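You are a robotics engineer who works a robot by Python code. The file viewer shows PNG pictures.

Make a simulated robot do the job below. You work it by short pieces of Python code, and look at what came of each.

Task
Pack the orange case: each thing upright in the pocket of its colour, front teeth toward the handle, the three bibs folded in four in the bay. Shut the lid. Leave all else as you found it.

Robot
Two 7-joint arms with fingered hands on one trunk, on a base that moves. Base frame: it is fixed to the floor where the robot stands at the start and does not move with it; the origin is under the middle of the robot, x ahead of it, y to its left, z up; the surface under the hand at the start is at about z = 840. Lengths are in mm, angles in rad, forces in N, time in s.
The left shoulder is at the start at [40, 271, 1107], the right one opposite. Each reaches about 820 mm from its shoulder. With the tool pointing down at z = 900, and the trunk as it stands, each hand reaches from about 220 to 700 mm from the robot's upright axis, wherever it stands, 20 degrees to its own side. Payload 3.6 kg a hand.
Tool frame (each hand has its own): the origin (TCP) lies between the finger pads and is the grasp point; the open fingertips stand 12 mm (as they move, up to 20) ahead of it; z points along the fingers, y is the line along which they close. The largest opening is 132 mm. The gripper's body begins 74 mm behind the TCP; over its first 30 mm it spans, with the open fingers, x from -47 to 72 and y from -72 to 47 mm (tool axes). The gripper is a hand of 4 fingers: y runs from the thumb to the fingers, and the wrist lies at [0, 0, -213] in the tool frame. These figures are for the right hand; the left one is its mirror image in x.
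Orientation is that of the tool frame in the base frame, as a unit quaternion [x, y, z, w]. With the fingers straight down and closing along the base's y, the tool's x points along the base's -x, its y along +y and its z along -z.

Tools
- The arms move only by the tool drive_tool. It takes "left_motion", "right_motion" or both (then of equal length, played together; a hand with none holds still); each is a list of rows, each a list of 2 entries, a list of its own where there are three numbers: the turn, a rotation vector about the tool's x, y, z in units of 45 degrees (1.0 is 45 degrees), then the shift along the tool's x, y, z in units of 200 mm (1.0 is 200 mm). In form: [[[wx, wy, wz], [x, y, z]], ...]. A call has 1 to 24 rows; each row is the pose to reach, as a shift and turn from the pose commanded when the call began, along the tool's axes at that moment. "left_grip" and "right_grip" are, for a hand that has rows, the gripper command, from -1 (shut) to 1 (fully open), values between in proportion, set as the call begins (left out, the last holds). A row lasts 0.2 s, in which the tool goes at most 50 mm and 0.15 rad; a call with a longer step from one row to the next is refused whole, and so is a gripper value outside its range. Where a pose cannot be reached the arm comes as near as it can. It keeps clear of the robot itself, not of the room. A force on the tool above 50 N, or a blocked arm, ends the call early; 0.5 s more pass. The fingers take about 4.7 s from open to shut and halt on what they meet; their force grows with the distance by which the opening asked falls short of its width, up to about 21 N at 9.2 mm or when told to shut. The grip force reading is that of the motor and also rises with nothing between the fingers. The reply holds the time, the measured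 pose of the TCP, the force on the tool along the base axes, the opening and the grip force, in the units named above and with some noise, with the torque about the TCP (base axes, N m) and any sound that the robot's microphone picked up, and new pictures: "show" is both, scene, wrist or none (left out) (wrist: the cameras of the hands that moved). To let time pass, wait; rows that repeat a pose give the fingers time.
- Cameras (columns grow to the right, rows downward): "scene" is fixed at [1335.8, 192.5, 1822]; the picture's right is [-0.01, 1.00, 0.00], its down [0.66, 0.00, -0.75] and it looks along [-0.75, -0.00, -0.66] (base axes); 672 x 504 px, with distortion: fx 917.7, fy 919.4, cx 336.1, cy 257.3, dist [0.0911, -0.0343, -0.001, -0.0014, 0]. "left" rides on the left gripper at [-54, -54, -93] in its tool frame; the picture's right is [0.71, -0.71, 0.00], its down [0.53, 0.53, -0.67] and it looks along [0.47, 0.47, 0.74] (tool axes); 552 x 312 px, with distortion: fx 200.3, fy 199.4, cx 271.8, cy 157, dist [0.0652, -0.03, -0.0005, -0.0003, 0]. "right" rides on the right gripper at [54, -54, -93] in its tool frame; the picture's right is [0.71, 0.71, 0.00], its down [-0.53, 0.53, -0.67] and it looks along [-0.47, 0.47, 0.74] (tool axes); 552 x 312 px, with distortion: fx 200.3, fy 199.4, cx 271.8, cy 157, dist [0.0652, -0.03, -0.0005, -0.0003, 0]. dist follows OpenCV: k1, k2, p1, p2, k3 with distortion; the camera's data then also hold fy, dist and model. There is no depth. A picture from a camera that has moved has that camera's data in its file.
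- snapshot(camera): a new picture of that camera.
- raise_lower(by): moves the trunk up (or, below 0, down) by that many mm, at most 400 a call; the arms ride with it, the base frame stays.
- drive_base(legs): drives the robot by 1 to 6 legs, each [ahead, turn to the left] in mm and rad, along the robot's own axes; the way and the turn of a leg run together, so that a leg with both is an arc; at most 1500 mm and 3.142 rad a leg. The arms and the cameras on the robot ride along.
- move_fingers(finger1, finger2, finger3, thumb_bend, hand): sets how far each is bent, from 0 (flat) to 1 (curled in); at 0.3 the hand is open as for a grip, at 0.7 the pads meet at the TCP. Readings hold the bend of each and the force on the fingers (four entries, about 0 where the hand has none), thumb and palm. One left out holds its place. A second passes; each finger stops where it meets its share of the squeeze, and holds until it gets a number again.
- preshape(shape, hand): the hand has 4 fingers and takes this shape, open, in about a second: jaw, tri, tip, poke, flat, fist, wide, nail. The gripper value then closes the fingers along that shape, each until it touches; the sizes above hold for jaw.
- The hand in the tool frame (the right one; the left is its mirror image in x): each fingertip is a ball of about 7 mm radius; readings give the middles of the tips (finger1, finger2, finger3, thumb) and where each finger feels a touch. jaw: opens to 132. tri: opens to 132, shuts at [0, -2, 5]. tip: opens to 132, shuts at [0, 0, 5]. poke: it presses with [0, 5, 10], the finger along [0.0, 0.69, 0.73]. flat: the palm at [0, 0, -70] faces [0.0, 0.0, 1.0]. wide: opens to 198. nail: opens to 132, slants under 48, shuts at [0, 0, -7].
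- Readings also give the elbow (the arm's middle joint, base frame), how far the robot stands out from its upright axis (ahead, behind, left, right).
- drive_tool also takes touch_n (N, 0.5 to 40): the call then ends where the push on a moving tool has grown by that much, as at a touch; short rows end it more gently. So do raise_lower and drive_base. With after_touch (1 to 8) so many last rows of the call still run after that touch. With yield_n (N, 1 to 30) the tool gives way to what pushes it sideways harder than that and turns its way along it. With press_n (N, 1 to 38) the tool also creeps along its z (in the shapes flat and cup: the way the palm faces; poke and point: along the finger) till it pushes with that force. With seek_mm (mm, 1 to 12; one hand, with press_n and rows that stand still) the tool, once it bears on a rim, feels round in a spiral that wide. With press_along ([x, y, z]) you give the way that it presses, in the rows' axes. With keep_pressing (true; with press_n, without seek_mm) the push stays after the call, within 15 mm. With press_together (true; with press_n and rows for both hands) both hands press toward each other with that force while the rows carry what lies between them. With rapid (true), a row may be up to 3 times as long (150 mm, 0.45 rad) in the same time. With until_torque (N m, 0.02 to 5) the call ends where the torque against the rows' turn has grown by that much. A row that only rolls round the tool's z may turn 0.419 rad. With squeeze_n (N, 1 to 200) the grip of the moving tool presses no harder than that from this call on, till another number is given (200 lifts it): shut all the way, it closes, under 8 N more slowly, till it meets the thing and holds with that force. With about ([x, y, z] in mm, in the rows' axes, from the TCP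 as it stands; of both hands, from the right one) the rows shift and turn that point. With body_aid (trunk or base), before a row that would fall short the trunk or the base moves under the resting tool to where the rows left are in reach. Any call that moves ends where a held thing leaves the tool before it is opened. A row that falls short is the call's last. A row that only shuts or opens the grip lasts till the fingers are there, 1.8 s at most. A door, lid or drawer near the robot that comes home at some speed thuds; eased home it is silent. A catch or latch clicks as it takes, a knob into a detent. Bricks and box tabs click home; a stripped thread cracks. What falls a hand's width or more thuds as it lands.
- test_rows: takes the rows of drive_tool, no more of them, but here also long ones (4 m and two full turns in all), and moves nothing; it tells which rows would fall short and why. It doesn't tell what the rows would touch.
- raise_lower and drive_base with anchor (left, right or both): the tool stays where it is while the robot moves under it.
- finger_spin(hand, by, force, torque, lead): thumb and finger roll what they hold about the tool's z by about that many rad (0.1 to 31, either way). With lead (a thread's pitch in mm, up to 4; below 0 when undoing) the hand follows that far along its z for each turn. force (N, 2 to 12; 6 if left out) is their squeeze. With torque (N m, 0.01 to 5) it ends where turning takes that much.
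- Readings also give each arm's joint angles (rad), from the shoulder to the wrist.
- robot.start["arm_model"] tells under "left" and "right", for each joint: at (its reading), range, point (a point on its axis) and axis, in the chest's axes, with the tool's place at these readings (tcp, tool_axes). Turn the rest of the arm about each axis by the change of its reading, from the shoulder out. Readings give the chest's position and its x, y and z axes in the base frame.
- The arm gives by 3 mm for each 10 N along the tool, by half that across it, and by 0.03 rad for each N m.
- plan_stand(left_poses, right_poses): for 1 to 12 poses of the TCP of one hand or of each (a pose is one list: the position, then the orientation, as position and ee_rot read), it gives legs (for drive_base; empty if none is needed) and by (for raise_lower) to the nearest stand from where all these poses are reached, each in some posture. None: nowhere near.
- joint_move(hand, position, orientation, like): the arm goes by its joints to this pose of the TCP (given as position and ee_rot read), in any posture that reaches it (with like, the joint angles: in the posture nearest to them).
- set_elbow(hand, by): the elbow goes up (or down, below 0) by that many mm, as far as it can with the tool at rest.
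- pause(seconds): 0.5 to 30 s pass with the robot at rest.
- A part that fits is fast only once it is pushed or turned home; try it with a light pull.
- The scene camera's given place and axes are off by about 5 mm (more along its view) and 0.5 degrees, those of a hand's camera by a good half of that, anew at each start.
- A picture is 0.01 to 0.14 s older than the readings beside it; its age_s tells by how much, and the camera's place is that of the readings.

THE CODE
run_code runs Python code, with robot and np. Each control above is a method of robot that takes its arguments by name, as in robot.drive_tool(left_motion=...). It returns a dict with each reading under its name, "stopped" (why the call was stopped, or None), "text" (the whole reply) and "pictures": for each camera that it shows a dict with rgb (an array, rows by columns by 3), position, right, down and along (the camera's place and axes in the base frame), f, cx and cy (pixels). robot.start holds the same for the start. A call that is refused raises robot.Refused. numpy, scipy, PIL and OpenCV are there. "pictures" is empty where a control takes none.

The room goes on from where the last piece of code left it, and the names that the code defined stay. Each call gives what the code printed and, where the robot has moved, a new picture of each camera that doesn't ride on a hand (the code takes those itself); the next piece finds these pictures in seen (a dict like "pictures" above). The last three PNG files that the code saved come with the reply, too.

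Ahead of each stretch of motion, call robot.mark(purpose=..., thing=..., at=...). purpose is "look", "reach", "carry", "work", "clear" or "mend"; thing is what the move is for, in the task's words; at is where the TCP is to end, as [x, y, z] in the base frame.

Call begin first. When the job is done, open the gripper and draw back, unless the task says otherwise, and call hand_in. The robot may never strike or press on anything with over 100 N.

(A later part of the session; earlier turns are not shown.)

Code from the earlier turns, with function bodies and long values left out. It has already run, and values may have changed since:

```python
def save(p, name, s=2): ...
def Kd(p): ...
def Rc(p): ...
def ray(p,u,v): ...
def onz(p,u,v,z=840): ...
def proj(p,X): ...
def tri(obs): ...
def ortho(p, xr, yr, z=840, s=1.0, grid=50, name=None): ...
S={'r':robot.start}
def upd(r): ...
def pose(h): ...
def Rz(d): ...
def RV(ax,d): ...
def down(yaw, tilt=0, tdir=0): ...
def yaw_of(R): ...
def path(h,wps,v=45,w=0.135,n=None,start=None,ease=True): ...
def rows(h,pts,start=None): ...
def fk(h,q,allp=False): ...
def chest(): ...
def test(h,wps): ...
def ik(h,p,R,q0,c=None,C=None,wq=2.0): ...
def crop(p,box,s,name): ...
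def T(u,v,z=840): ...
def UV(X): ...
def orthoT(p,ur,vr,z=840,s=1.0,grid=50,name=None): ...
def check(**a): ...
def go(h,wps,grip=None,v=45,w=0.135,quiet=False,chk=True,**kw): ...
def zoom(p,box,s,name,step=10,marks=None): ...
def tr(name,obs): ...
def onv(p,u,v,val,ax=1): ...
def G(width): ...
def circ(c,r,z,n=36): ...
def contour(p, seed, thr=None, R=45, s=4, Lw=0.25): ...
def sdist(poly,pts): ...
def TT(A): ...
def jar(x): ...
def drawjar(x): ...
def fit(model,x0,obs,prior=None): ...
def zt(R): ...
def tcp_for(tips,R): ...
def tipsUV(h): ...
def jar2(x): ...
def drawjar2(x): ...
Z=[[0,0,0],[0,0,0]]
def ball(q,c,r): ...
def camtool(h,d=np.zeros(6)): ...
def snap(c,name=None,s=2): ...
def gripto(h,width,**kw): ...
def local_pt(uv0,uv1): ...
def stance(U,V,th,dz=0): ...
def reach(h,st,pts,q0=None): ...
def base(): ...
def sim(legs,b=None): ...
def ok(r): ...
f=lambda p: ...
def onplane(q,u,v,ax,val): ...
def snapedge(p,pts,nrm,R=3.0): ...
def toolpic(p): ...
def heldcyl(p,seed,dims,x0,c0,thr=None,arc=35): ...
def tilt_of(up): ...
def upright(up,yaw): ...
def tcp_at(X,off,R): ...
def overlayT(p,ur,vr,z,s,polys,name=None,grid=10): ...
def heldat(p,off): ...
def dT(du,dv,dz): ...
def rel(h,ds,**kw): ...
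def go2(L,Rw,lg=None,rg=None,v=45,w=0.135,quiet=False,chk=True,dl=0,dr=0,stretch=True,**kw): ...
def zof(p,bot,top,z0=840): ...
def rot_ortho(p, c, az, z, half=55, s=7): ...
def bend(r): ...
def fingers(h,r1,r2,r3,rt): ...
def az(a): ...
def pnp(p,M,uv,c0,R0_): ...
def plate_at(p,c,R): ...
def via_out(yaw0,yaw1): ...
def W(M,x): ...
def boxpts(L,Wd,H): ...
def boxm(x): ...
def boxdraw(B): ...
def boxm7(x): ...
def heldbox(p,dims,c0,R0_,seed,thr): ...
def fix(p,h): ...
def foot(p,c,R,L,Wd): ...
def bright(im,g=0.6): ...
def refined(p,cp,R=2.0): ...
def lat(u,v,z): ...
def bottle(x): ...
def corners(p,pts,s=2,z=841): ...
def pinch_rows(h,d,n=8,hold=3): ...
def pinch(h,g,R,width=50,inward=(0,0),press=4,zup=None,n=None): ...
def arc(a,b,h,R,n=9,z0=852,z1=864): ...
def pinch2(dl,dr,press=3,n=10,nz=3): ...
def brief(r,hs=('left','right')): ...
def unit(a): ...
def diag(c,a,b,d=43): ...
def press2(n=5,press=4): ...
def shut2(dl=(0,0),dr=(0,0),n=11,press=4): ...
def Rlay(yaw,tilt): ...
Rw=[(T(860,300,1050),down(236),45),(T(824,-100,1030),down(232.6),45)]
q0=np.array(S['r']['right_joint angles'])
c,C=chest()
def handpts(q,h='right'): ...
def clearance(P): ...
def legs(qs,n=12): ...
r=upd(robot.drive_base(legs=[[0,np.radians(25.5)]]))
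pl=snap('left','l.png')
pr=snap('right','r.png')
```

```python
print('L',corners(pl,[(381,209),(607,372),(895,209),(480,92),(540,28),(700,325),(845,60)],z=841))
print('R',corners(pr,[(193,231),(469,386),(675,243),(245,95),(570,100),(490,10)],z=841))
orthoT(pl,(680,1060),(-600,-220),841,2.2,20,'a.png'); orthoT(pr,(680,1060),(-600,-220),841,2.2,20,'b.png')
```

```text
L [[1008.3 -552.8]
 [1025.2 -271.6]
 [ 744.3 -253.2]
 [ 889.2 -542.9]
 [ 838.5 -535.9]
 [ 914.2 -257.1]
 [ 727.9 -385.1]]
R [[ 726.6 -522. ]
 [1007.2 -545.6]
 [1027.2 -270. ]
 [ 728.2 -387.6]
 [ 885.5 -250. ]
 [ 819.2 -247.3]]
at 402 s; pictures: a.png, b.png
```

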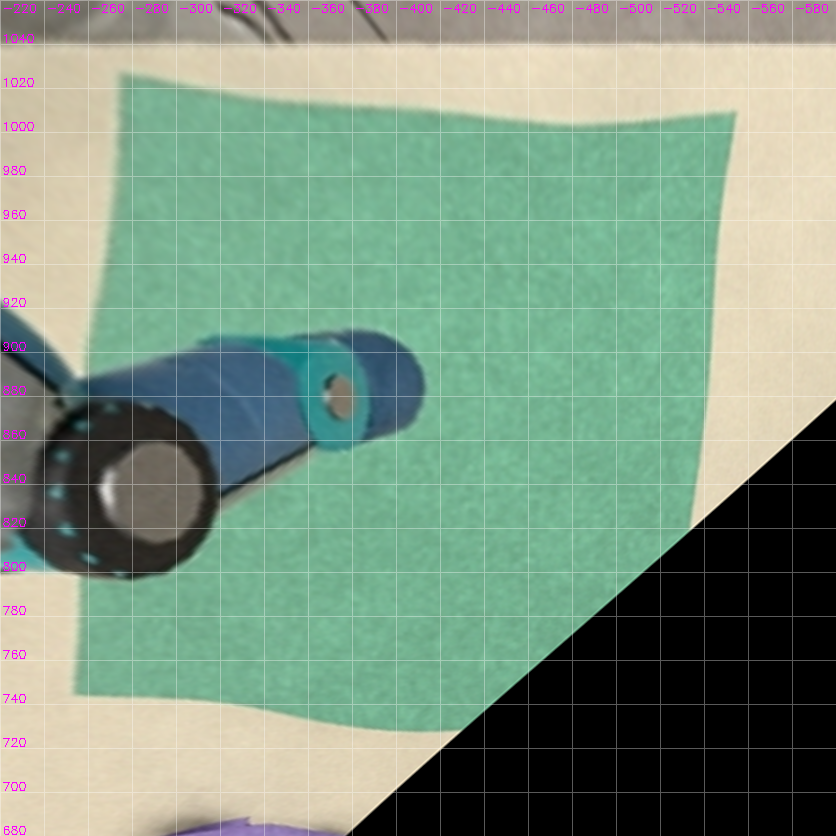

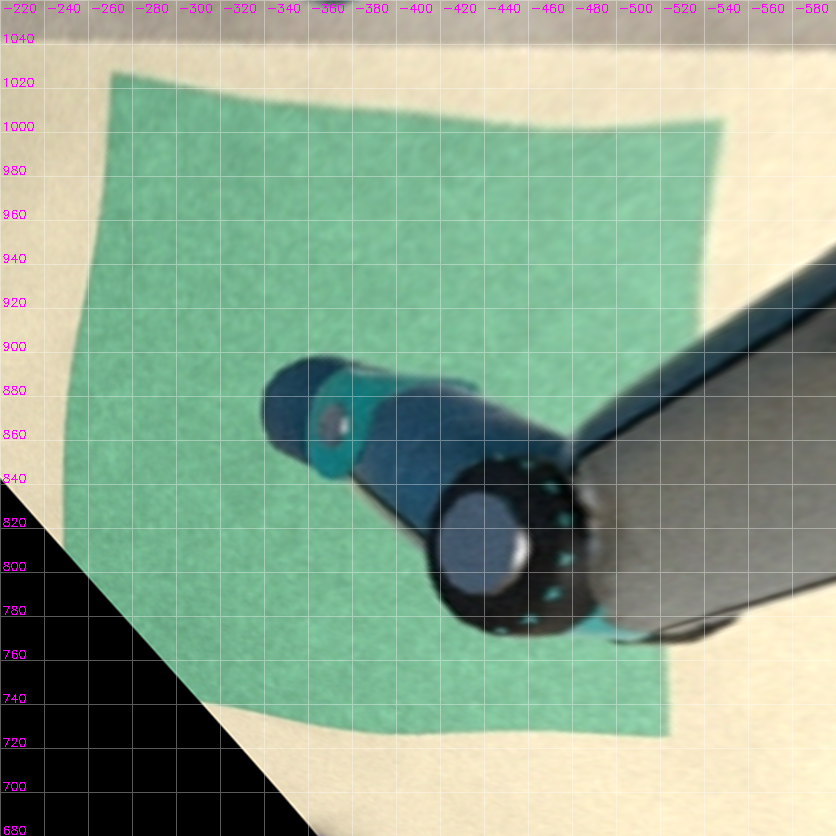

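```python
RLg=down(-102.4); RRg=down(257.6)
gl=(866,-514); gr=(884,-277)
robot.mark(purpose='reach',thing='green bib',at=T(*gr,851).tolist())
r=go2([(T(*gl,895),RLg,35),(T(*gl,854),RLg,14)],[(T(*gr,895),RRg,35),(T(*gr,854),RRg,14)]); ok(r)
press2(); shut2((0,2),(0,-2),n=10)
robot.mark(purpose='work',thing='green bib',at=T(*gr,1020).tolist())
r=go2([(T(866,-512,872),RLg,8),(T(866,-511,915),RLg,18)],[(T(884,-279,872),RRg,8),(T(884,-279,915),RRg,18)],lg=-1,rg=-1); ok(r)
pl=snap('left','l.png'); pr=snap('right','r.png')
```

```text
t 403.7 stopped: None | base [1245.   -40.1 -154.2]
  left uv [ 865.5 -513.3  853.9] yaw -102.4 lean 0.1 F [-1.0, 0.2, -1.0] w 54.8 gf 0.1 q [1.28, 0.84, -1.3, 1.34, -1.64, 1.41, 0.22]
  right uv [ 884.2 -277.   854.6] yaw -102.1 lean 0.2 F [0.2, -0.3, 0.5] w 53.3 gf 0.1 q [1.54, 0.2, -1.45, 1.31, -1.62, 1.38, 1.93]
t 405.2 stopped: None | base [1245.1  -40.  -154.2]
  left uv [ 865.7 -513.5  848.7] yaw -102.4 lean 0.1 F [-0.8, 0.4, 4.0] w 51.4 gf 3.5 q [1.28, 0.83, -1.3, 1.33, -1.65, 1.4, 0.22]
  right uv [ 884.3 -276.8  851.6] yaw -102.1 lean 0.2 F [-0.2, 0.2, 4.0] w 52.5 gf 0.0 q [1.53, 0.19, -1.46, 1.3, -1.62, 1.37, 1.93]
t 407.6 stopped: stopped in row 1 (left hand): the held thing left the tool; the commanded pose is now the measured one | base [1245.1  -40.  -154.2]
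  left uv [ 866.1 -514.   850.4] yaw -102.4 lean 0.2 F [-0.2, 0.2, 5.3] w 0.0 gf 0.1 q [1.28, 0.84, -1.3, 1.33, -1.65, 1.4, 0.22]
  right uv [ 884.3 -277.3  852.8] yaw -102.1 lean 0.1 F [0.3, 0.0, 5.2] w 0.0 gf 1.2 q [1.53, 0.19, -1.45, 1.3, -1.62, 1.38, 1.93]
t 409.5 stopped: None | base [1245.1  -40.  -154.2]
  left uv [ 866.4 -511.   911.8] yaw -102.4 lean 0.2 F [-0.8, 0.2, -1.4] w 0.0 gf 3.0 q [1.36, 0.89, -1.25, 1.39, -1.58, 1.5, 0.24]
  right uv [ 883.4 -279.   913.6] yaw -102.1 lean 0.2 F [0.1, -0.3, 0.2] w 0.0 gf 21.1 q [1.62, 0.24, -1.38, 1.34, -1.54, 1.46, 1.94]
pic 179 left cam uv [ 803.5 -566.7 1004.5]
pic 180 right cam uv [ 831.8 -223.4 1006.4]
at 410 s; pictures: scene, l.png, r.png
```

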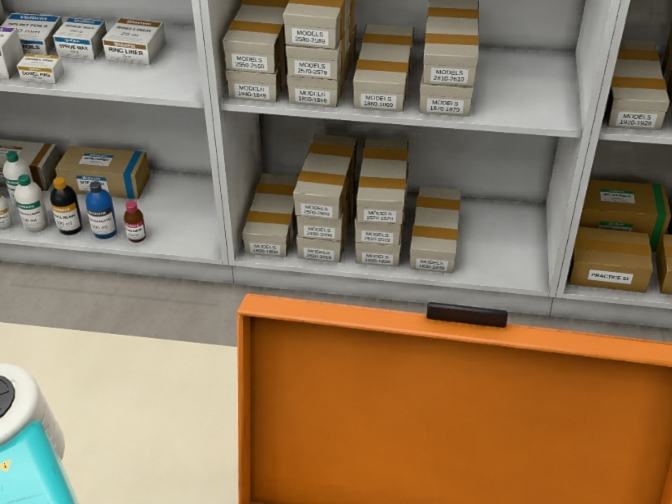

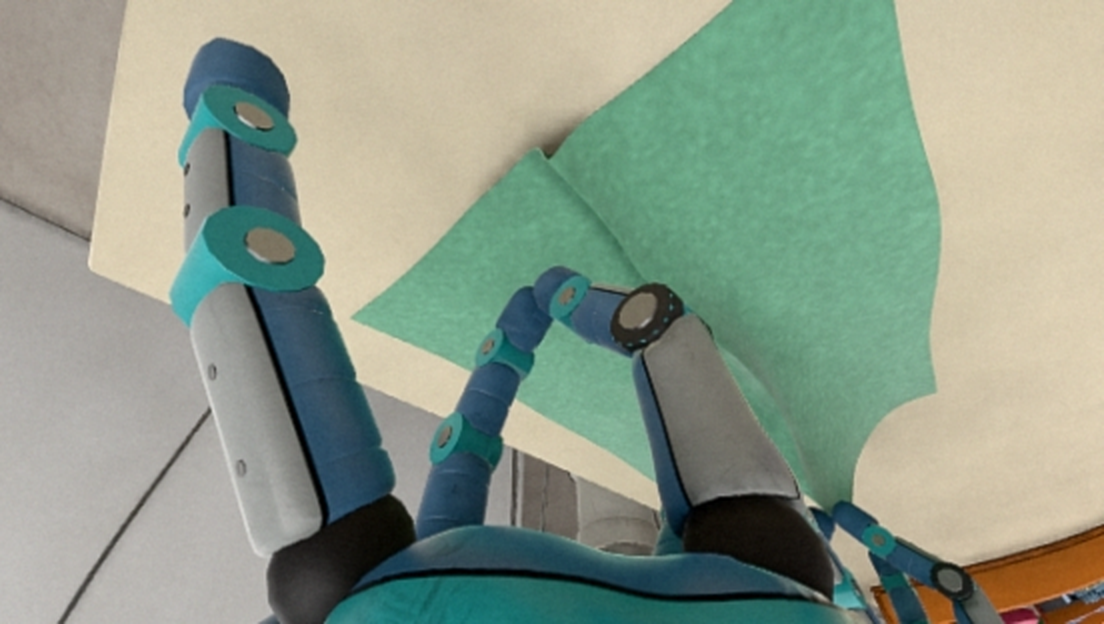

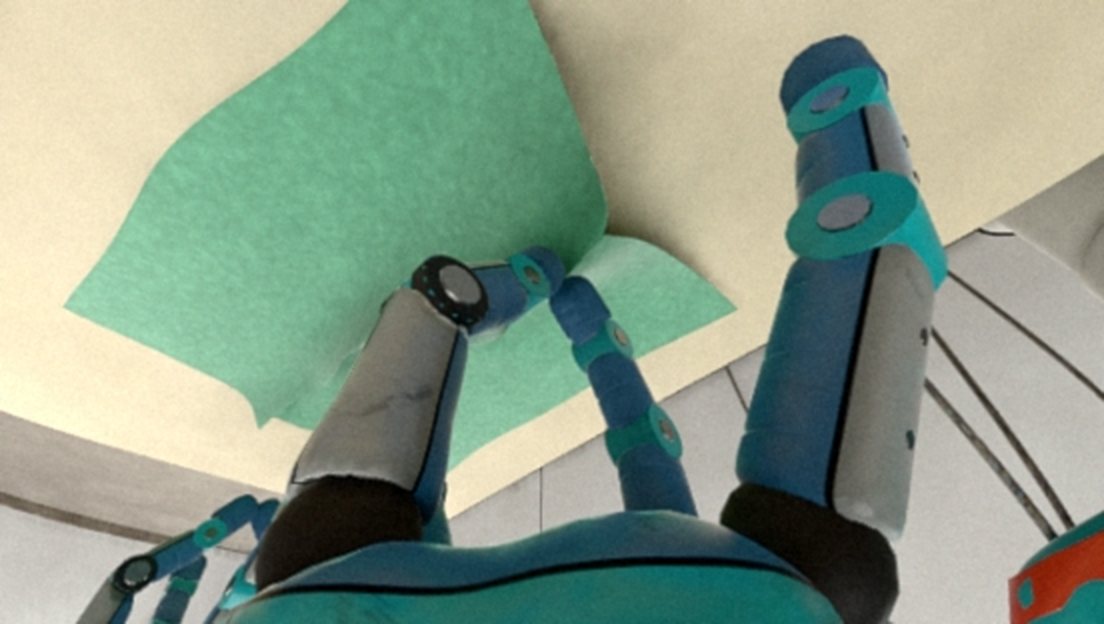

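```python
print('L',corners(pl,[(352,318),(565,140),(730,0),(440,250)],z=841),'ridge',corners(pl,[(540,150),(600,225)],z=852))
print('R',corners(pr,[(64,306),(737,309),(225,382),(270,418)],z=841))
orthoT(pl,(680,1060),(-600,-220),843,2.2,20,'a.png')
```

```text
L [[ 987.2 -548.4]
 [ 840.7 -524.2]
 [ 776.1 -513.2]
 [ 917.1 -535.2]] ridge [[ 846.9 -531.7]
 [ 854.1 -492.2]]
R [[ 734.6 -495.8]
 [1006.2 -264.1]
 [ 814.7 -510.6]
 [ 848.5 -534.5]]
at 410 s; pictures: a.png
```

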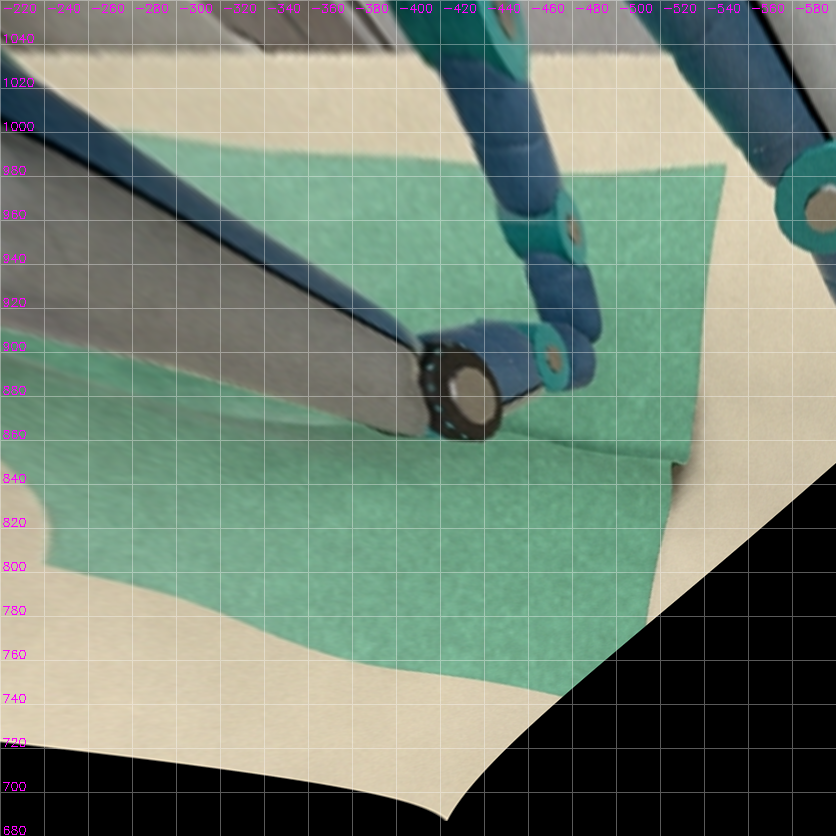

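```python
robot.mark(purpose='mend',thing='green bib',at=T(884,-280,868).tolist())
r=go2([(T(862,-502,905),RLg,8)],[(T(880,-280,868),RRg,14)],lg=G(70),rg=-1); ok(r)
gripto('right',70)
pl=snap('left','l.png'); pr=snap('right','r.png')
orthoT(pl,(680,1060),(-600,-220),843,2.2,20,'a.png')
```

```text
t 411.4 stopped: None | base [1245.1  -40.  -154.2]
  left uv [ 861.5 -502.   905.2] yaw -102.4 lean 0.2 F [-0.6, 0.0, -1.3] w 69.9 gf 0.0 q [1.36, 0.86, -1.26, 1.38, -1.59, 1.5, 0.26]
  right uv [ 879.9 -280.1  868. ] yaw -102.6 lean 0.2 F [0.4, -0.3, 0.4] w 0.0 gf 21.0 q [1.56, 0.2, -1.44, 1.3, -1.6, 1.4, 1.93]
t 412.8 stopped: None | base [1245.1  -40.  -154.2]
  right uv [ 879.8 -280.1  868.1] yaw -102.6 lean 0.2 F [0.4, -0.3, 0.3] w 69.9 gf 0.1 q [1.56, 0.2, -1.44, 1.3, -1.6, 1.4, 1.93]
pic 181 left cam uv [ 798.8 -557.9  998. ]
pic 182 right cam uv [ 829.1 -224.1  961.3]
at 413 s; pictures: scene, l.png, r.png, a.png
```

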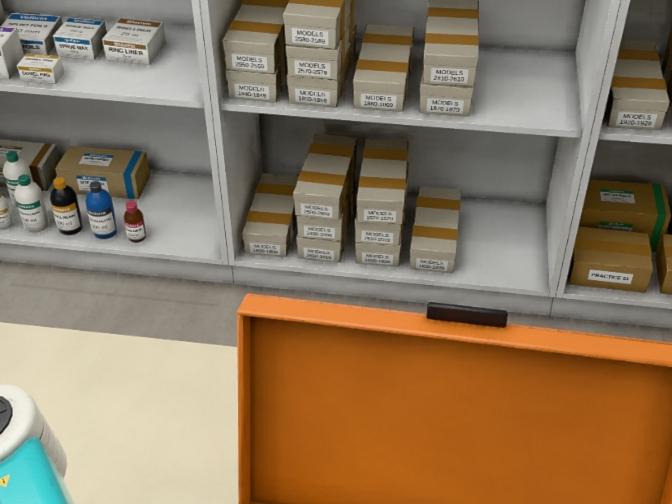

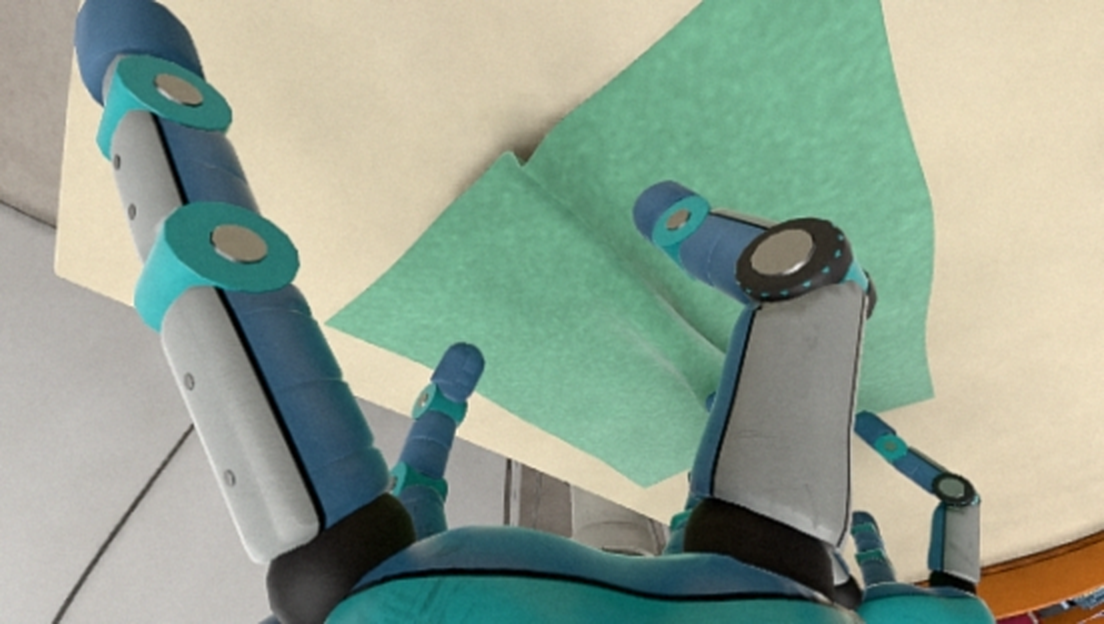

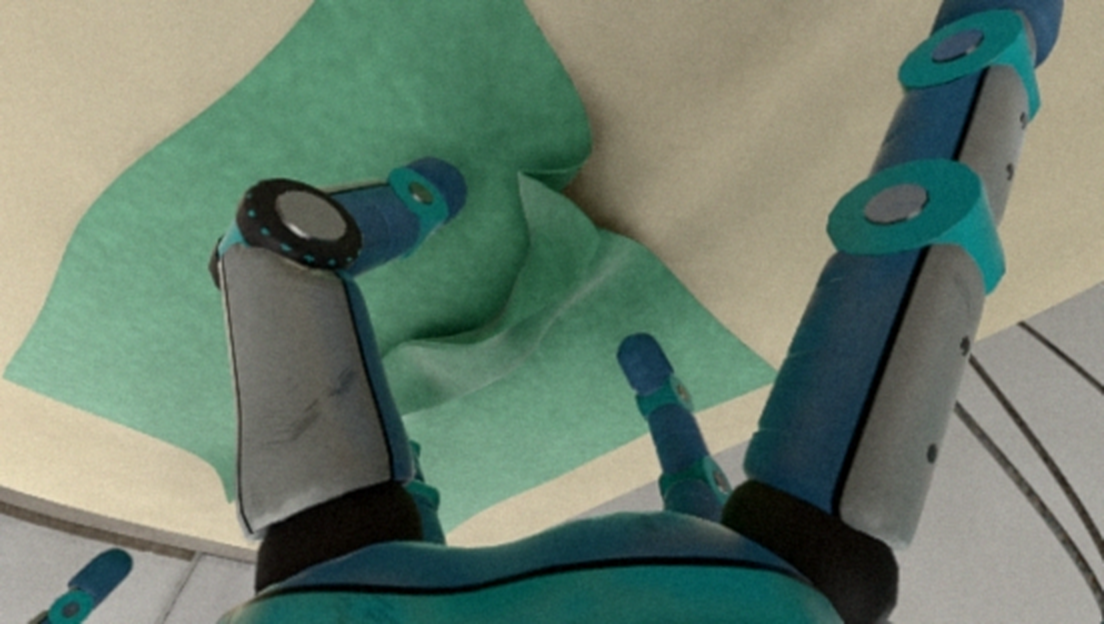

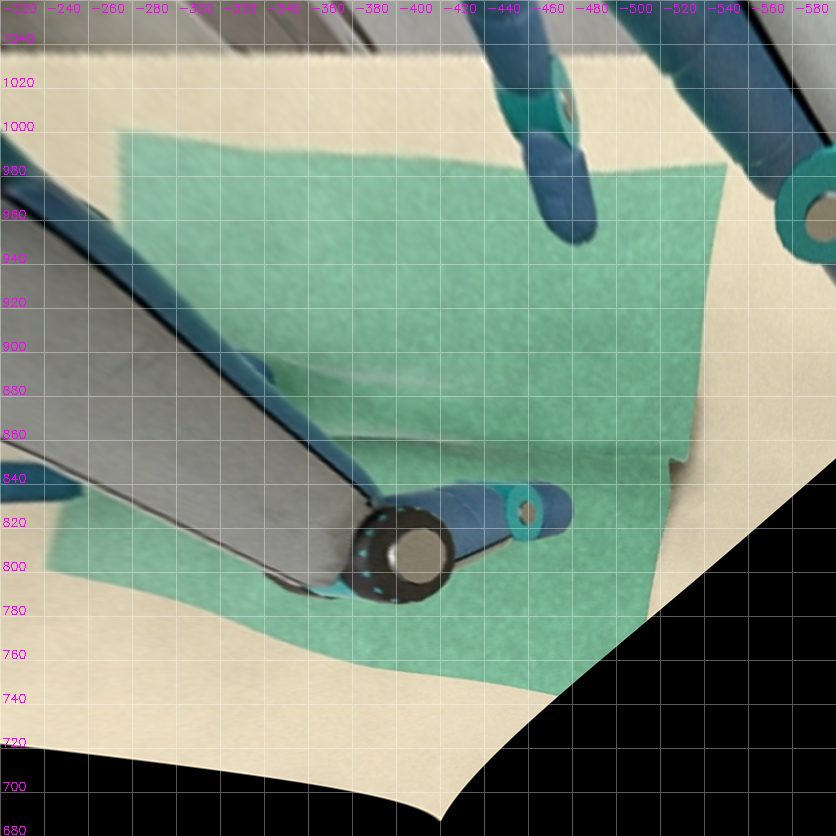

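```python
ok(go('right',[(T(892,-281,876),RRg,8),(T(899,-282,866),RRg,8),(T(899,-282,854),RRg,8)],grip=G(80)))
r=upd(robot.drive_tool(right_motion=[Z]*3,press_n=3)); brief(r,('right',))
r=upd(robot.drive_tool(right_motion=[Z]*8,right_grip=1,press_n=3)); brief(r,('right',))
ok(go('right',[(T(897,-280,895),RRg,12)]))
pl=snap('left','l.png'); pr=snap('right','r.png')
orthoT(pl,(680,1060),(-600,-220),843,2.2,20,'a.png')
```

```text
t 414.3 stopped: None | base [1245.1  -40.  -154.2]
  right uv [ 899.9 -282.3  854.1] yaw -102.6 lean 0.2 F [0.3, -0.4, 0.2] w 79.5 gf 0.0 q [1.55, 0.17, -1.46, 1.32, -1.62, 1.38, 1.98]
t 415.0 stopped: None | base [1245.1  -40.  -154.2]
  right uv [ 899.9 -282.5  851.7] yaw -102.6 lean 0.2 F [0.4, -0.2, 1.2] w 79.2 gf 0.2 q [1.54, 0.16, -1.46, 1.31, -1.62, 1.38, 1.98]
t 417.4 stopped: None | base [1245.1  -40.  -154.2]
  right uv [ 899.9 -282.4  849.7] yaw -102.6 lean 0.0 F [0.3, -0.2, 3.5] w 131.0 gf 0.0 q [1.54, 0.16, -1.46, 1.31, -1.62, 1.37, 1.98]
t 418.7 stopped: None | base [1245.1  -40.  -154.1]
  right uv [ 896.9 -280.   893.5] yaw -102.6 lean 0.1 F [0.4, -0.1, 0.2] w 132.1 gf 0.0 q [1.6, 0.21, -1.41, 1.36, -1.57, 1.43, 1.99]
pic 183 left cam uv [ 798.8 -557.9  998. ]
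pic 184 right cam uv [ 845.9 -223.7  986.8]
at 419 s; pictures: scene, l.png, r.png, a.png
```

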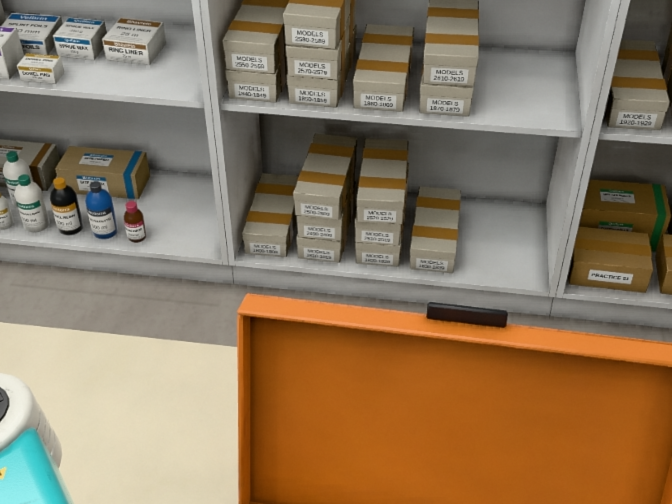

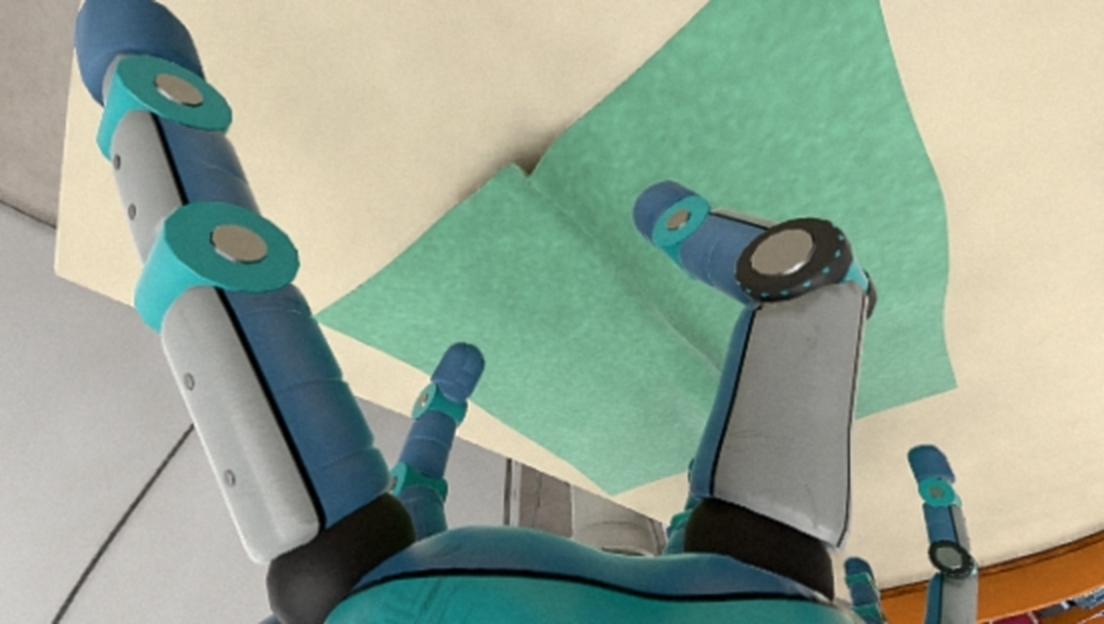

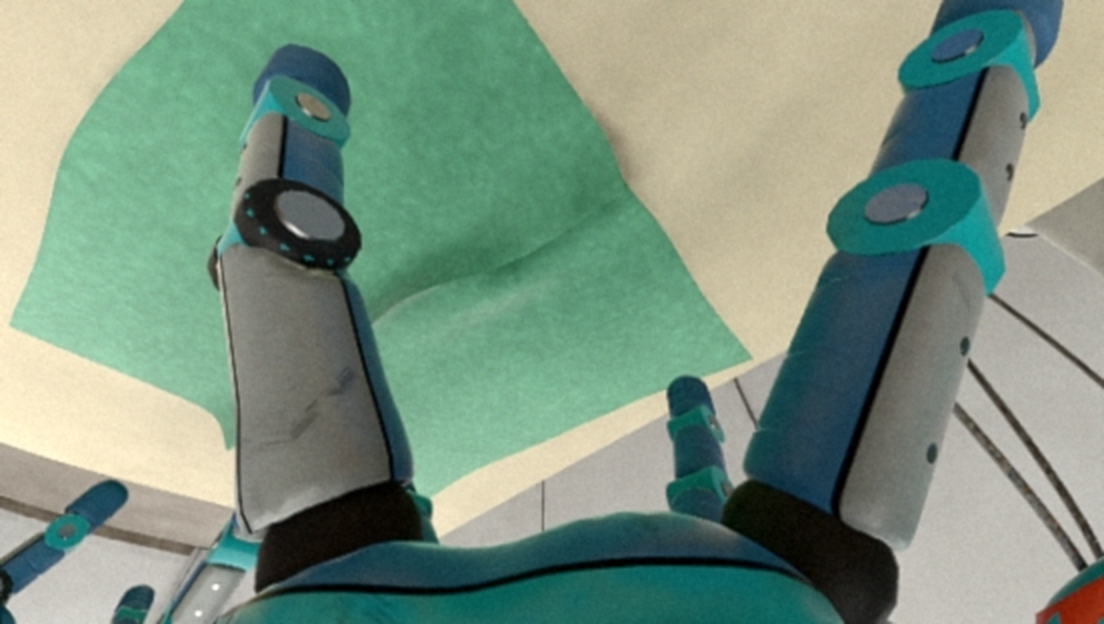

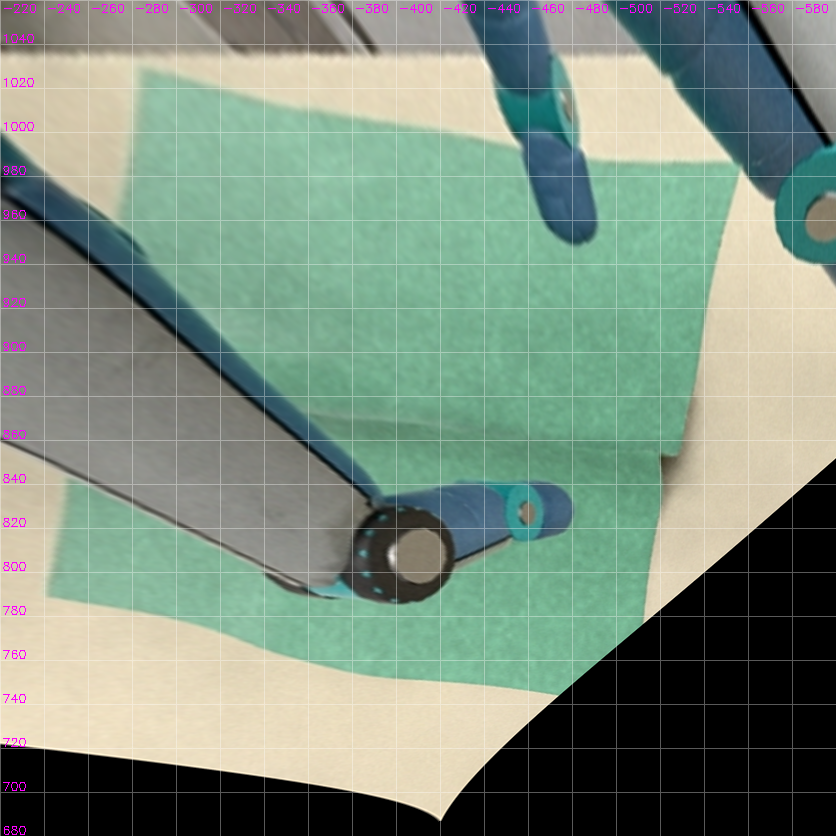

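```python
robot.mark(purpose='reach',thing='green bib',at=T(906,-282,851).tolist())
gl=(862,-507); gr=(906,-283)
r=upd(robot.drive_tool(left_motion=[Z],right_motion=[Z],left_grip=G(58),right_grip=G(58)))
r=go2([(T(*gl,875),RLg,14),(T(*gl,854),RLg,10)],[(T(*gr,875),RRg,14),(T(*gr,855),RRg,10)]); ok(r)
t0={h:np.array(r[h+'_ft_torque']) for h in ('left','right')}; f0={h:np.array(r[h+'_force']) for h in ('left','right')}
r=press2(5,7)
def balance(h,r):
    p,R=pose(h); dt=R.inv().apply(np.array(r[h+'_ft_torque'])-t0[h]); df=R.inv().apply(np.array(r[h+'_force'])-f0[h])
    print(h,'dF',df.round(1),'dT',dt.round(2),'centre of pressure y (mm)',round(1000*dt[0]/df[2],1),r[h+'_fingertips'])
for h in ('left','right'): balance(h,r)
pl=snap('left','l.png'); pr=snap('right','r.png')
```

```text
t 422.3 stopped: None | base [1245.1  -40.  -154.2]
  left uv [ 861.6 -506.2  854.5] yaw -102.3 lean 0.4 F [-0.9, 0.1, -1.0] w 57.4 gf 0.1 q [1.29, 0.83, -1.29, 1.34, -1.65, 1.41, 0.24]
  right uv [ 906.  -282.6  855.3] yaw -102.1 lean 0.1 F [0.3, -0.3, 0.3] w 57.7 gf 0.1 q [1.55, 0.16, -1.46, 1.33, -1.62, 1.38, 1.99]
t 423.5 stopped: None | base [1245.1  -40.  -154.2]
  left uv [ 862.5 -507.   849.8] yaw -102.3 lean 0.2 F [-0.4, 0.3, 6.6] w 58.8 gf 0.1 q [1.28, 0.82, -1.29, 1.32, -1.65, 1.4, 0.23]
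  right uv [ 906.5 -282.2  850.8] yaw -102.1 lean 0.2 F [0.7, 0.7, 7.6] w 58.8 gf 0.1 q [1.54, 0.16, -1.46, 1.32, -1.62, 1.37, 1.99]
left dF [ 0.3  0.4 -7.6] dT [-0.2 -0.1  0. ] centre of pressure y (mm) 24.7 [[-96.0, -0.3, -9.7], [0.8, 34.6, 4.5], [95.4, -0.8, -8.4], [-0.6, -36.1, 5.2]]
right dF [ 1.   0.2 -7.3] dT [-0.1  0.  -0. ] centre of pressure y (mm) 13.1 [[94.5, 0.4, -7.5], [0.1, 35.3, 5.1], [-89.7, -0.6, -3.3], [0.3, -35.5, 4.6]]
pic 185 left cam uv [ 800.2 -562.2  942.8]
pic 186 right cam uv [ 855.1 -226.4  943.9]
at 424 s; pictures: scene, l.png, r.png
```

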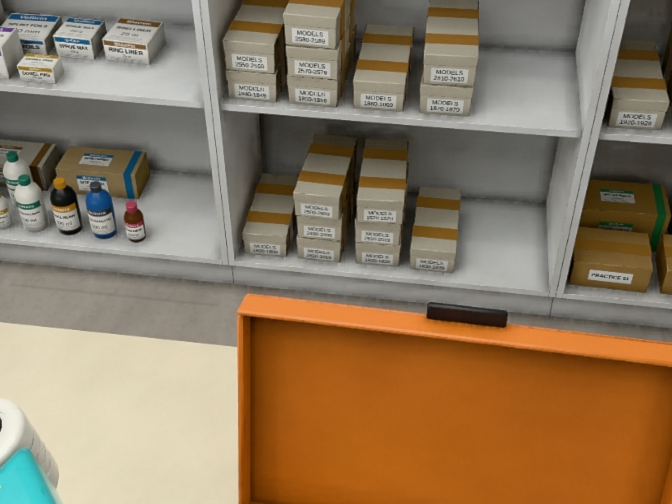

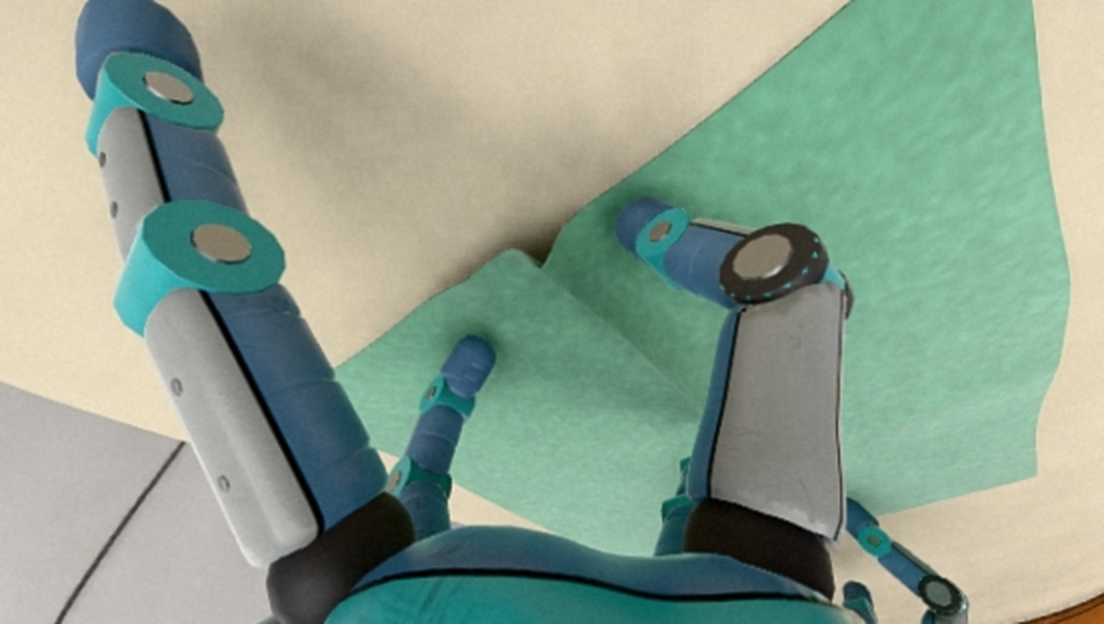

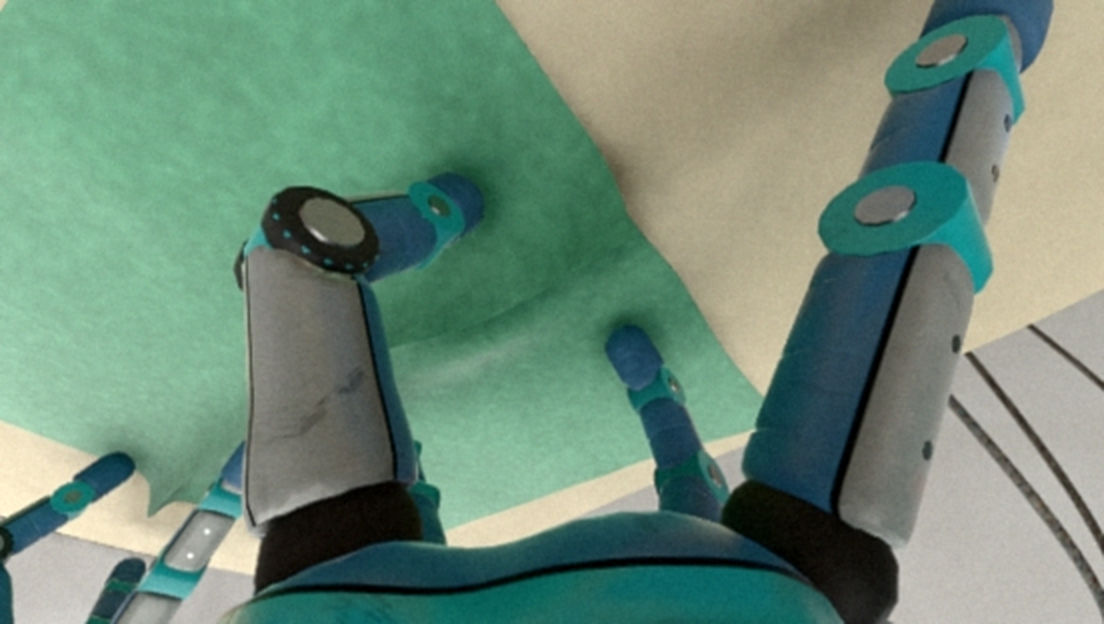

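```python
r=upd(robot.drive_tool(left_motion=[[[-0.016,0,0],[0,0,0]]]*3,right_motion=[[[-0.008,0,0],[0,0,0]]]*3,press_n=6))
for h in ('left','right'): balance(h,r)
r=upd(robot.drive_tool(left_motion=pinch_rows('left',(0,2),10),right_motion=pinch_rows('right',(0,-2),10),left_grip=-1,right_grip=-1,press_n=6)); brief(r)
pl=snap('left','l.png'); pr=snap('right','r.png')
orthoT(pl,(680,1060),(-600,-220),843,2.2,20,'a.png')
```

```text
left dF [ 0.1  0.9 -8. ] dT [-0.2 -0.   0. ] centre of pressure y (mm) 20.2 [[-96.0, -0.3, -9.7], [0.1, 35.5, 5.7], [95.4, -0.8, -8.4], [0.0, -36.2, 5.9]]
right dF [ 0.6 -1.  -6.6] dT [-0.  0. -0.] centre of pressure y (mm) 5.3 [[94.5, 0.4, -7.5], [0.1, 35.3, 5.1], [-92.4, 0.0, -6.1], [-0.1, -35.4, 4.5]]
t 430.2 stopped: None | base [1245.1  -40.  -154.2]
  left uv [ 861.  -505.6  851.8] yaw -102.3 lean 0.5 F [-0.4, -0.6, 6.7] w 5.2 gf 20.5 q [1.29, 0.81, -1.3, 1.32, -1.65, 1.41, 0.23]
  right uv [ 906.2 -284.2  851.6] yaw -102.0 lean 0.4 F [-0.6, 0.2, 4.7] w 0.0 gf 20.7 q [1.54, 0.15, -1.46, 1.31, -1.62, 1.37, 1.97]
pic 187 left cam uv [ 798.2 -560.9  944.6]
pic 188 right cam uv [ 854.  -228.7  944. ]
at 430 s; pictures: scene, l.png, r.png, a.png
```

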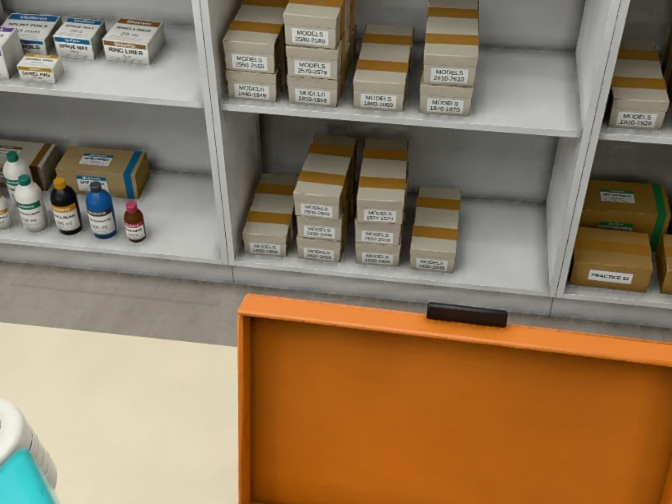

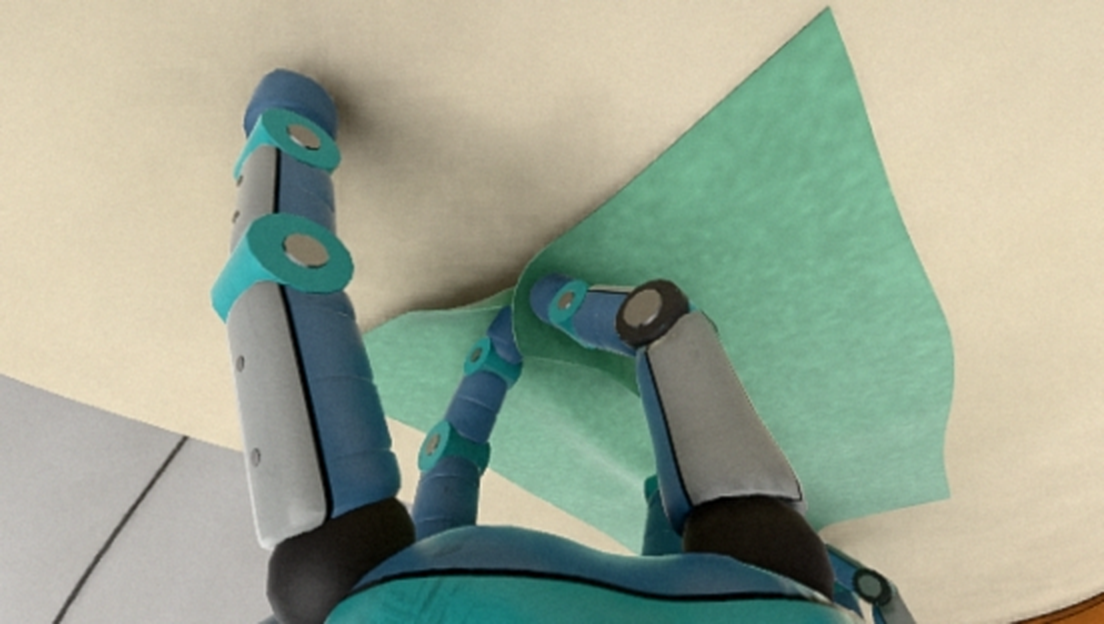

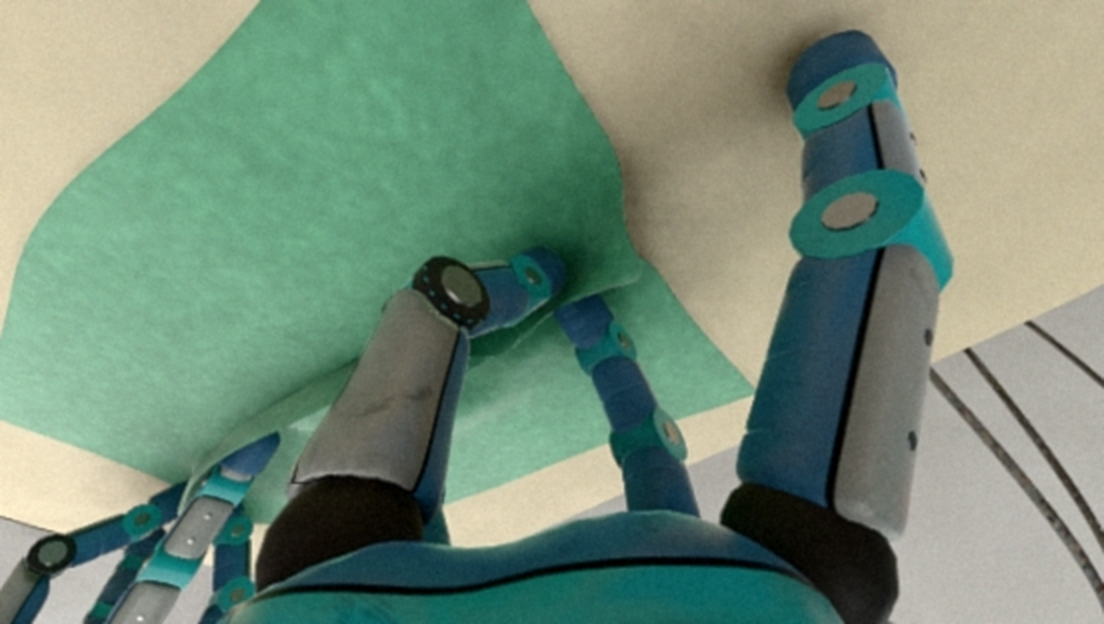

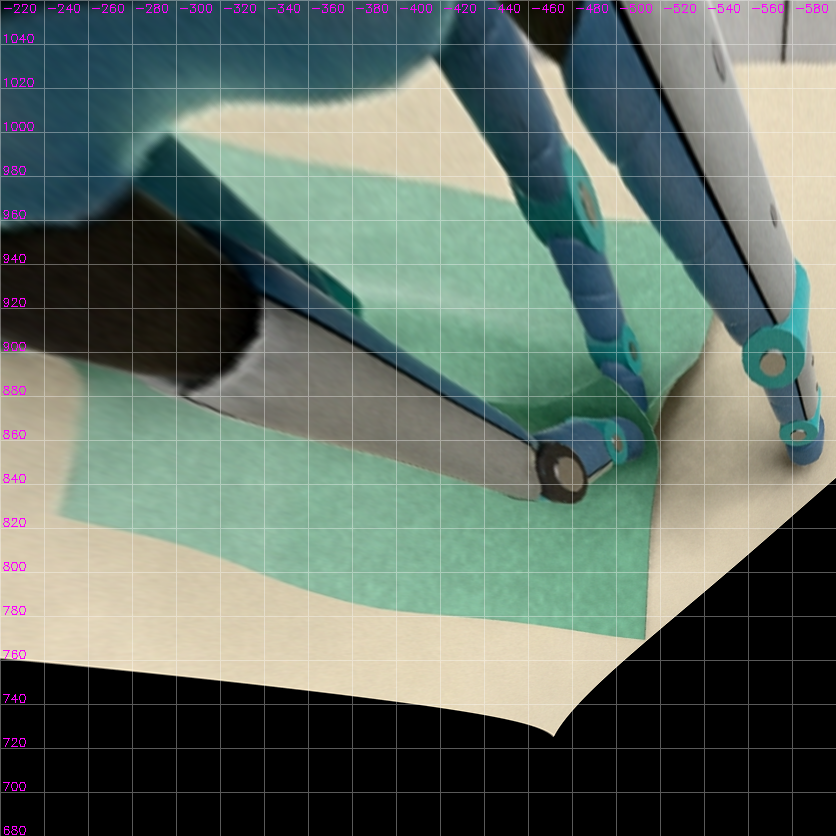

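```python
robot.mark(purpose='work',thing='green bib',at=T(835,46,872).tolist())
r=go2([(T(861,-505,875),RLg,10),(T(864,-506,1020),RLg,30)],[(T(906,-284,875),RRg,10),(T(903,-284,1020),RRg,30)],lg=-1,rg=-1); ok(r)
assert r['left_grip_force']>15 and r['right_grip_force']>15
r=upd(robot.drive_base(legs=[[0,np.radians(-25.8)]])); brief(r)
pl=snap('left','l.png'); pr=snap('right','r.png')
```

```text
t 432.4 stopped: None | base [1245.1  -40.  -154.2]
  left uv [ 864.  -506.4 1016. ] yaw -102.2 lean 0.5 F [-0.8, 0.3, -1.6] w 4.4 gf 21.4 q [1.52, 0.92, -1.18, 1.36, -1.48, 1.69, 0.24]
  right uv [ 902.2 -284.3 1017.1] yaw -102.5 lean 0.2 F [0.3, -0.2, 0.0] w 0.0 gf 20.7 q [1.79, 0.26, -1.26, 1.34, -1.4, 1.61, 1.98]
t 434.8 stopped: None | base [1244.4  -59.   180. ]
  left uv [ 699.9 -315.5 1015.8] yaw -128.7 lean 0.6 F [-0.5, 0.7, -1.8] w 4.4 gf 20.7 q [1.52, 0.92, -1.18, 1.36, -1.48, 1.69, 0.23]
  right uv [ 830.9 -132.9 1016.4] yaw -128.4 lean 0.1 F [0.0, -0.5, -0.1] w 0.0 gf 21.2 q [1.79, 0.26, -1.26, 1.34, -1.41, 1.61, 1.98]
pic 189 left cam uv [ 619.6 -339.  1107.9]
pic 190 right cam uv [ 810.2  -59.5 1109.8]
at 435 s; pictures: scene, l.png, r.png
```

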